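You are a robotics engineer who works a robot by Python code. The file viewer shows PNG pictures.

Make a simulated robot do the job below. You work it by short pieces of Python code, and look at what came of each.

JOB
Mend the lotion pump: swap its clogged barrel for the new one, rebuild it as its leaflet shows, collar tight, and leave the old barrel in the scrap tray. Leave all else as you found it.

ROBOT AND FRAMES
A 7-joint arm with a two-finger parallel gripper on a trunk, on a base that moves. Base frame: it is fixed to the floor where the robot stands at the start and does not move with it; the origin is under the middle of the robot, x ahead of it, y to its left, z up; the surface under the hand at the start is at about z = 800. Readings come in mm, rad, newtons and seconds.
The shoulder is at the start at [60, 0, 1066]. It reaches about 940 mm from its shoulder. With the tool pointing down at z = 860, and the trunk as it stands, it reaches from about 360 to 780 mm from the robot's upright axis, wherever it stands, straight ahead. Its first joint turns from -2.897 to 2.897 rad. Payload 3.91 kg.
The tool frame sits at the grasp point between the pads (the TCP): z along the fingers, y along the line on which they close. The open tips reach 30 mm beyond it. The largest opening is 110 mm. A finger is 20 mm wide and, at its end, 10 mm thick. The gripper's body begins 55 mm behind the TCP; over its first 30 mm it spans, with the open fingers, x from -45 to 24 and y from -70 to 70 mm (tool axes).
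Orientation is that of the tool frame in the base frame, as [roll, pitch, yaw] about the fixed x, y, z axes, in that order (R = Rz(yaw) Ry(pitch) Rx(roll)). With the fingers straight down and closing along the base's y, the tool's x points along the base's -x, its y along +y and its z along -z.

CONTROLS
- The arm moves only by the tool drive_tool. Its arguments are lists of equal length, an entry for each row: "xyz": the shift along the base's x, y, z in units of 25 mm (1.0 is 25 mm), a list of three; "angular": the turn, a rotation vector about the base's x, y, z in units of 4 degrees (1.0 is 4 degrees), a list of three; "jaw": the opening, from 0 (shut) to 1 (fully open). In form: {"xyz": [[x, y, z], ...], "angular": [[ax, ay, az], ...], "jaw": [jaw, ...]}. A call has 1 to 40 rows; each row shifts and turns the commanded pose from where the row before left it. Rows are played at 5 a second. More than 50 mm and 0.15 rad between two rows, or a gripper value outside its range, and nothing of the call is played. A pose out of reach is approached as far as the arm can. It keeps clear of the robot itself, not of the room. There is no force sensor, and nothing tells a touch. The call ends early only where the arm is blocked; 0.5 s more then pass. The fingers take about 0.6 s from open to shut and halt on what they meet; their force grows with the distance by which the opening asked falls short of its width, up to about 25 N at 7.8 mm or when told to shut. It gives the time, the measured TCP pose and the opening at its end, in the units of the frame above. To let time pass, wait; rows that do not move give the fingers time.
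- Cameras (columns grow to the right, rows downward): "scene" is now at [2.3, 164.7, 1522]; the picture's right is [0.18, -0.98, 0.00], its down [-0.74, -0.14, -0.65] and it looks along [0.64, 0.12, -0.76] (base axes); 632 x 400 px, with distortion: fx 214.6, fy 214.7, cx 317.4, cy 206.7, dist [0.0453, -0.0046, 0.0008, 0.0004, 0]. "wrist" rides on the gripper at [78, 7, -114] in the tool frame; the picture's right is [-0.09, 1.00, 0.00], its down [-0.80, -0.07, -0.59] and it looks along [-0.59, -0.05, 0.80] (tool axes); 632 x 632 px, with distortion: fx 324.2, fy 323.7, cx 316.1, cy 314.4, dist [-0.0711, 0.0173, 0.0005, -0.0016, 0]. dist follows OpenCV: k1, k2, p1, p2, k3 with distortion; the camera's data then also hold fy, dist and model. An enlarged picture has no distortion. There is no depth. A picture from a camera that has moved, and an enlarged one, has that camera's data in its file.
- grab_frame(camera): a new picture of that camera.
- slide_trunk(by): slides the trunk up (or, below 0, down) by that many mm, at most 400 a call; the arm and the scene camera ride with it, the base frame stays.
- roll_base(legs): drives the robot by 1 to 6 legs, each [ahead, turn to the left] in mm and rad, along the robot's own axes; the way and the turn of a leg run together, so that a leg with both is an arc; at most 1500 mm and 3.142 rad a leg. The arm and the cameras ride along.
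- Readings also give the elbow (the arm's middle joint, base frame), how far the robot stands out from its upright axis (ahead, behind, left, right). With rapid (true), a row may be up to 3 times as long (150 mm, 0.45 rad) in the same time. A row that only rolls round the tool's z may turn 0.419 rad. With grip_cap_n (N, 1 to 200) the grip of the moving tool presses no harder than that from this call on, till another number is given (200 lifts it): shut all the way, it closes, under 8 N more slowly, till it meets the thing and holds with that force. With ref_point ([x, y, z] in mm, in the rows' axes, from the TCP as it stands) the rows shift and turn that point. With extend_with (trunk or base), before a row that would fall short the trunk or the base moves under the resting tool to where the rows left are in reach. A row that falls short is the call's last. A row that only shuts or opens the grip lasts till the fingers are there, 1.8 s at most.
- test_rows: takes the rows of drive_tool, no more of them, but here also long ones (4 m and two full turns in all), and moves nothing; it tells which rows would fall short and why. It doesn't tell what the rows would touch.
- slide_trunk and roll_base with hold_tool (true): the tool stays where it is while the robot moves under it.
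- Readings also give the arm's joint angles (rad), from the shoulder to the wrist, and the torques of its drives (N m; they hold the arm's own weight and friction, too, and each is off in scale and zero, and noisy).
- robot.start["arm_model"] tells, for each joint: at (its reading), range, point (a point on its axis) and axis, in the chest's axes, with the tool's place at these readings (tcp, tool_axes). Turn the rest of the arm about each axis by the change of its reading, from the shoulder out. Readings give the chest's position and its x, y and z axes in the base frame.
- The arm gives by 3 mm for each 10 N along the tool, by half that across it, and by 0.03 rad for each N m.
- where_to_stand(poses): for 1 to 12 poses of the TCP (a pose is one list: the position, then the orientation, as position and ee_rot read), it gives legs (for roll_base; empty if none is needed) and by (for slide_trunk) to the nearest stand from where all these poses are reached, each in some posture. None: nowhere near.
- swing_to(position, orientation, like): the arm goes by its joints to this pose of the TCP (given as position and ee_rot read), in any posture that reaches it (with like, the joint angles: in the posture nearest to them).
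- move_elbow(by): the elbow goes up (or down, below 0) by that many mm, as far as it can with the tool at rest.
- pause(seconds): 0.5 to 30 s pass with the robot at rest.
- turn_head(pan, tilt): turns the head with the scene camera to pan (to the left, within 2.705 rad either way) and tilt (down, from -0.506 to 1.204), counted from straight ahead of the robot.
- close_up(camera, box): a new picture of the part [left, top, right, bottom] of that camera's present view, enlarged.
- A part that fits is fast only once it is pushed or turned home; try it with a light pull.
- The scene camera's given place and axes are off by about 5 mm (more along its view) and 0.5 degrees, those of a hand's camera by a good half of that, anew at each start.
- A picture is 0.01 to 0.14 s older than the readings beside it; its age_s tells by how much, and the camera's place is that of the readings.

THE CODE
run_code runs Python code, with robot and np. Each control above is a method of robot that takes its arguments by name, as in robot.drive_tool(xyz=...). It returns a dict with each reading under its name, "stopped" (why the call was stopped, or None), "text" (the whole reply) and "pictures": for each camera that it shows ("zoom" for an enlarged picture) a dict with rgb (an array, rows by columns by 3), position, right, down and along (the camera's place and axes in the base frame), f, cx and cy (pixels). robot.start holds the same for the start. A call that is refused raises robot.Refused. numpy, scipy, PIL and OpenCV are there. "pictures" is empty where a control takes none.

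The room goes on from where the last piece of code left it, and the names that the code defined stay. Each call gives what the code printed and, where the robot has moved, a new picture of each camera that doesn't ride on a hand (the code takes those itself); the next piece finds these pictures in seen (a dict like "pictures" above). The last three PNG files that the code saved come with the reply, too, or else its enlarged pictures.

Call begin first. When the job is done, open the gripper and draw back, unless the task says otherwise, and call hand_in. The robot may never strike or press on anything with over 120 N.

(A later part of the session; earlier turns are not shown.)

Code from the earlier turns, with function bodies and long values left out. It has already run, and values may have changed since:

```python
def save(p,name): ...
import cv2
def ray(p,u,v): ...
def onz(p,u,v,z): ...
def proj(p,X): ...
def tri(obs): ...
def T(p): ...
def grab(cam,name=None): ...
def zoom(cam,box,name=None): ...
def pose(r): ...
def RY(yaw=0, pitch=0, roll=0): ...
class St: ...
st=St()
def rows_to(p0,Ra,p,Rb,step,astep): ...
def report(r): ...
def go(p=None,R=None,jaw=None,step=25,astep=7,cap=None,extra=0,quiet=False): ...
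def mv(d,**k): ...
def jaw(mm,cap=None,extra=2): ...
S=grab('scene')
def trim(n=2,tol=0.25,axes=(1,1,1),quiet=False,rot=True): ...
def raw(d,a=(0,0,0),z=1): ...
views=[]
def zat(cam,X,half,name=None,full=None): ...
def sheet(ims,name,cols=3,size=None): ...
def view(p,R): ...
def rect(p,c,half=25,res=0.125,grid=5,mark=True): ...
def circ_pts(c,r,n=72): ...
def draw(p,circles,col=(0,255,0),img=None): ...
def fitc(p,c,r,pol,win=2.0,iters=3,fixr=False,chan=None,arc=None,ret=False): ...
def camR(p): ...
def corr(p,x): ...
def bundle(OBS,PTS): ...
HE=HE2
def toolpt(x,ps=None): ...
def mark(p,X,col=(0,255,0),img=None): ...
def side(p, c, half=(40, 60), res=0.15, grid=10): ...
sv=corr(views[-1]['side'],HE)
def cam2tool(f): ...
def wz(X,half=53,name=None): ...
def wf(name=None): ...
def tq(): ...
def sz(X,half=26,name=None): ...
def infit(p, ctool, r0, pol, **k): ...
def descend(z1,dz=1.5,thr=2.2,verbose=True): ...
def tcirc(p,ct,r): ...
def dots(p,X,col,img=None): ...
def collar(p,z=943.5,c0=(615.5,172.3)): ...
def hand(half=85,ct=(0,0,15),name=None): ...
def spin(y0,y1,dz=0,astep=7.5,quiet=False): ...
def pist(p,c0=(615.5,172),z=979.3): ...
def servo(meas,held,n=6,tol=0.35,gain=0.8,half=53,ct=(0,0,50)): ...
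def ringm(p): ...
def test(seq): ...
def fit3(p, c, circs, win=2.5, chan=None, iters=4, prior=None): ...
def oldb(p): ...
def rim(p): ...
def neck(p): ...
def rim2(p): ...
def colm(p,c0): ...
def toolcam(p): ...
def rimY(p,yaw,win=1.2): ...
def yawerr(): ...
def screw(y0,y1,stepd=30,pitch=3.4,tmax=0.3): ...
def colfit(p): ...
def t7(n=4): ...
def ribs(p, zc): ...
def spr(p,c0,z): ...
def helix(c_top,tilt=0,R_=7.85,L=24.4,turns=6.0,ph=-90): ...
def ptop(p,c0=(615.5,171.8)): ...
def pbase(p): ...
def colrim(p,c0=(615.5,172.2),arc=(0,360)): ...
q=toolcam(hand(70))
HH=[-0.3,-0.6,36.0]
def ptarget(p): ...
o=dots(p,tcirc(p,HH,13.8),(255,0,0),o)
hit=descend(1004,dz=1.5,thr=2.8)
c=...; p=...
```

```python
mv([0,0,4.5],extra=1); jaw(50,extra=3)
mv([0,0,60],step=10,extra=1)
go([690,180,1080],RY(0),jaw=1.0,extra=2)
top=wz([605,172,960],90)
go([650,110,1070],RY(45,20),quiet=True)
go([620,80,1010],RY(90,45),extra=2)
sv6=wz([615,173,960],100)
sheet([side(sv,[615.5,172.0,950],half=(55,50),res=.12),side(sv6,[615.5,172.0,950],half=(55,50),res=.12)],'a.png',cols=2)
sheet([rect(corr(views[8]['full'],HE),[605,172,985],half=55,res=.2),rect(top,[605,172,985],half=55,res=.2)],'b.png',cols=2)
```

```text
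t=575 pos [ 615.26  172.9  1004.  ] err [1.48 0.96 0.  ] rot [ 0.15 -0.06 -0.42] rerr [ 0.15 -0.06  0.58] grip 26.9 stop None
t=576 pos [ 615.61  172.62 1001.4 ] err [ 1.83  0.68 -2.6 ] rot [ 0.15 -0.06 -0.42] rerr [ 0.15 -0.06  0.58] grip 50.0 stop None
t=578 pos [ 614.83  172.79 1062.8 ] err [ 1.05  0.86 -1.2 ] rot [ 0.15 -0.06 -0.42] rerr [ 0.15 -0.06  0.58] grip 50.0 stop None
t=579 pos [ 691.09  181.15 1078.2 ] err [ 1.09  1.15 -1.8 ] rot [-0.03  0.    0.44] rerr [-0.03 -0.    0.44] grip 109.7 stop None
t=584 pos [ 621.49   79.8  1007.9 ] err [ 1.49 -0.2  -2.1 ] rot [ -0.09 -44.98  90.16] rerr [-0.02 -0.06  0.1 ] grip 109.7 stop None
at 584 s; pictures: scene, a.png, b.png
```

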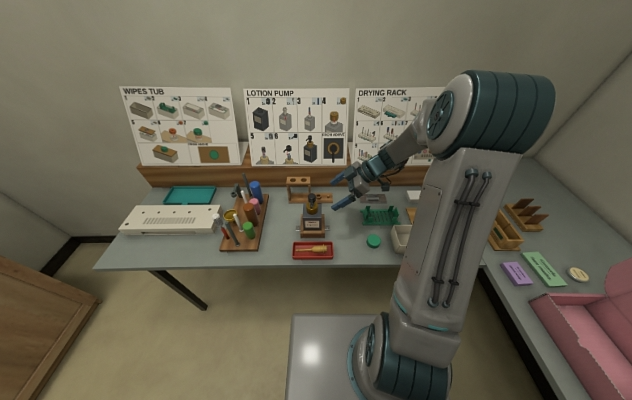

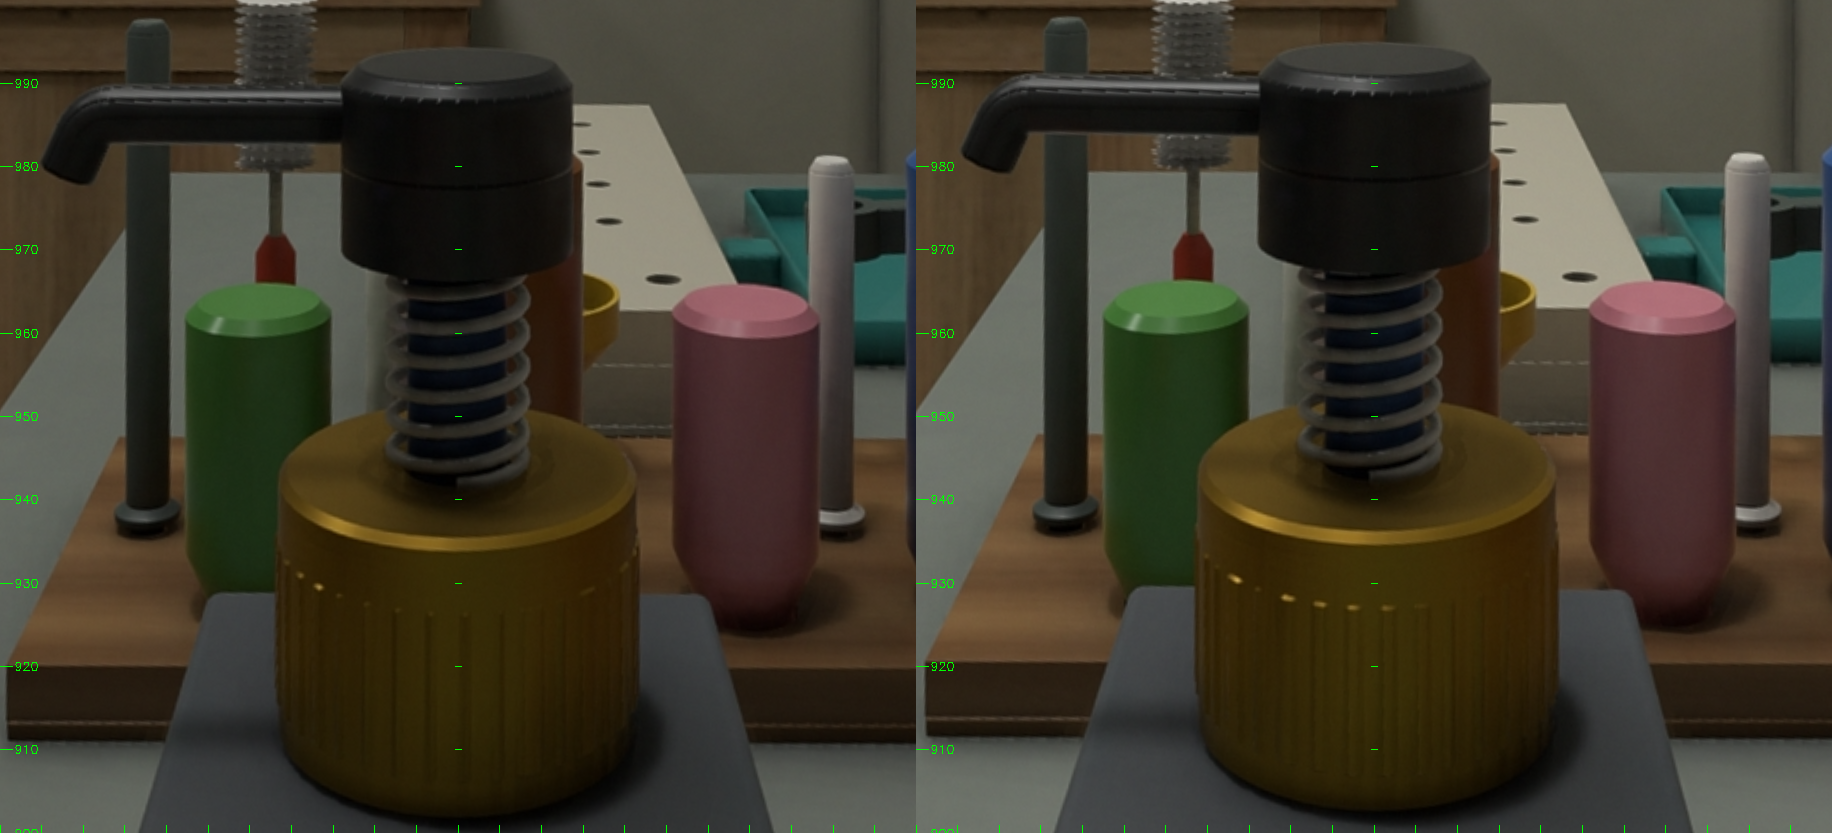

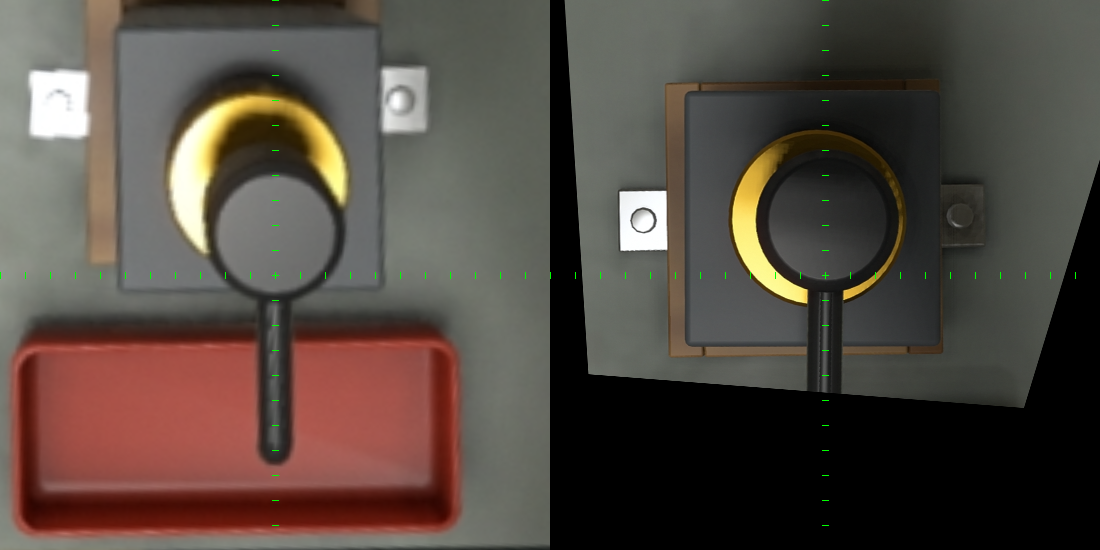

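```python
go([600,40,1100],RY(45,20),quiet=True)
go([561,-126,1125],RY(0),extra=2); print(st.r['elbow'])
robot.pause(seconds=2)
S2=grab('scene')
a=cv2.resize(np.asarray(S['rgb']).astype(np.uint8)[80:280,90:450],None,fx=3,fy=3,interpolation=cv2.INTER_CUBIC)
b=cv2.resize(np.asarray(S2['rgb']).astype(np.uint8)[80:280,90:450],None,fx=3,fy=3,interpolation=cv2.INTER_CUBIC)
sheet([a,b],'a.png',cols=1)
zoom('scene',[255,168,375,268],'b.png')
wf('c.png')
```

```text
t=588 pos [ 563.29 -126.88 1124.1 ] err [ 2.29 -0.88 -0.9 ] rot [-0.09 -0.17  0.21] rerr [-0.09 -0.17  0.21] grip 109.7 stop None
[244.9, 39.0, 1437.2]
at 590 s; pictures: scene, a.png, b.png, c.png
```

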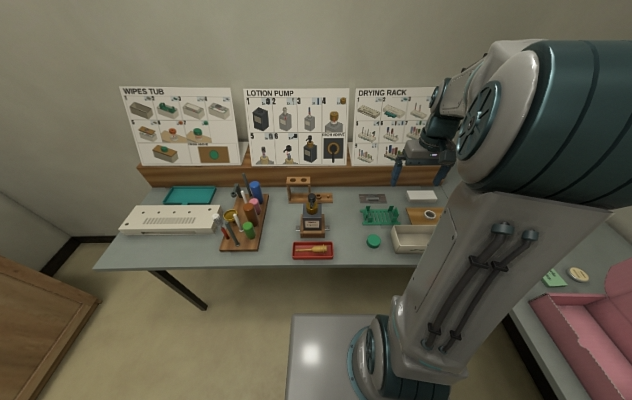

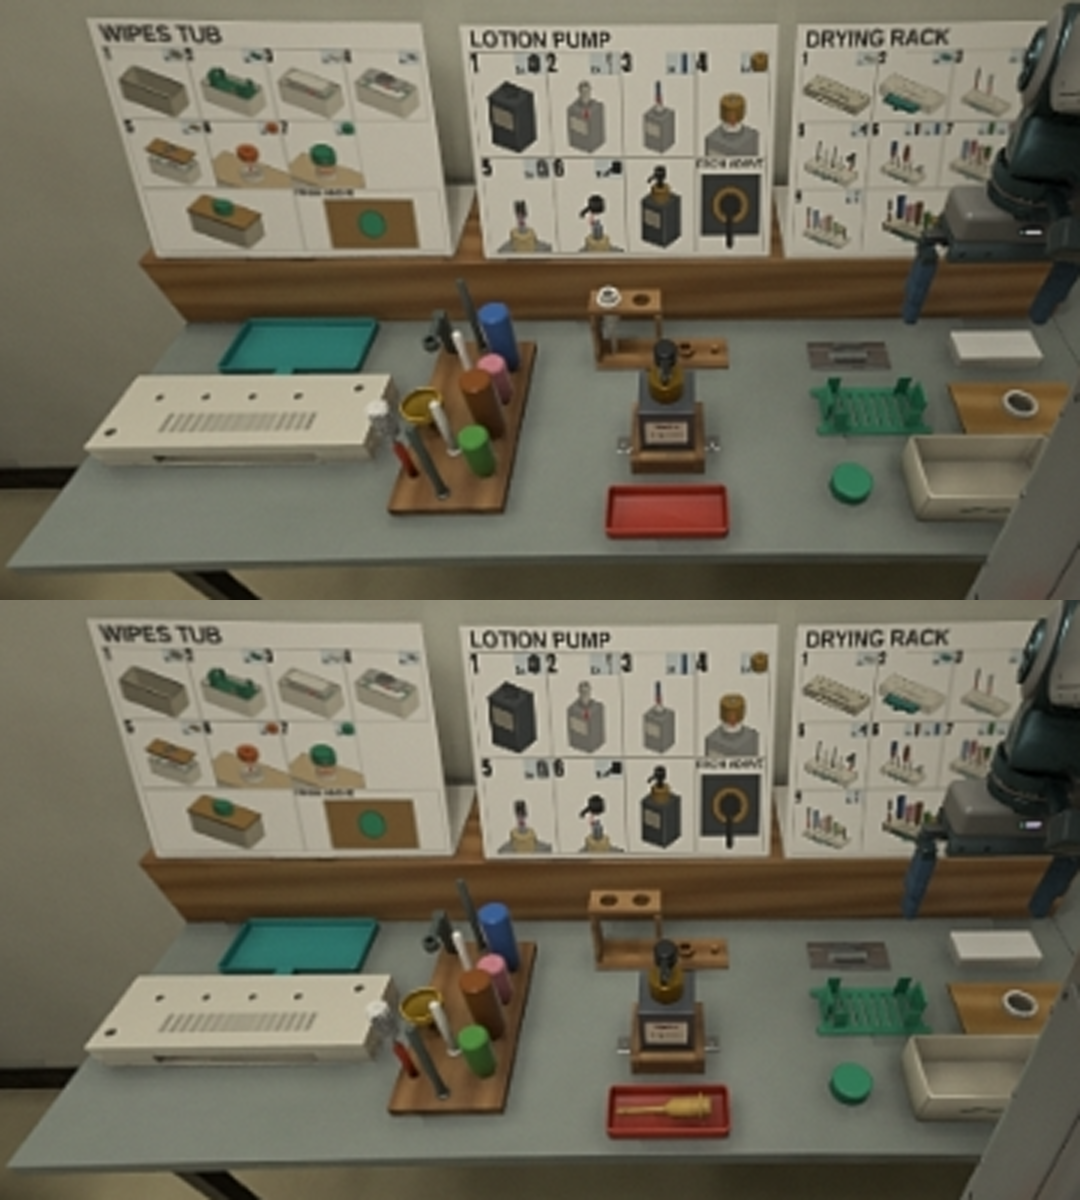

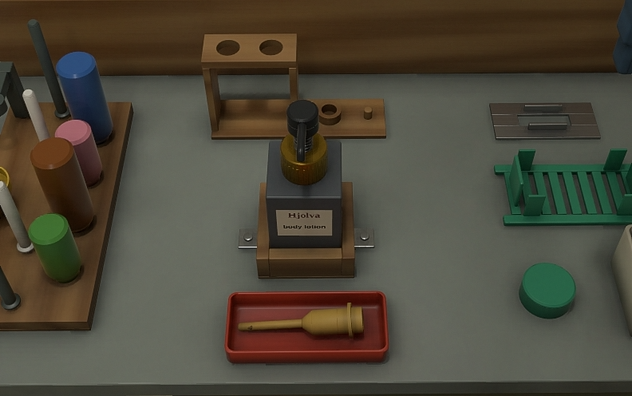

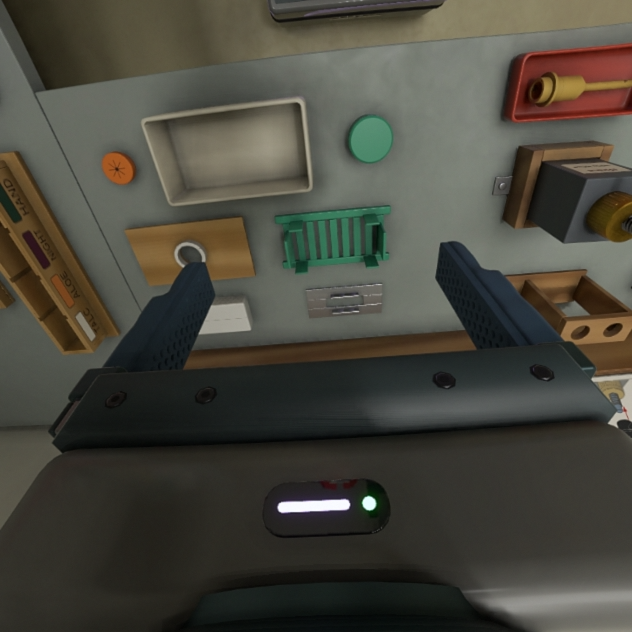

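Request:
hand_in()

```text
Handed in.
```

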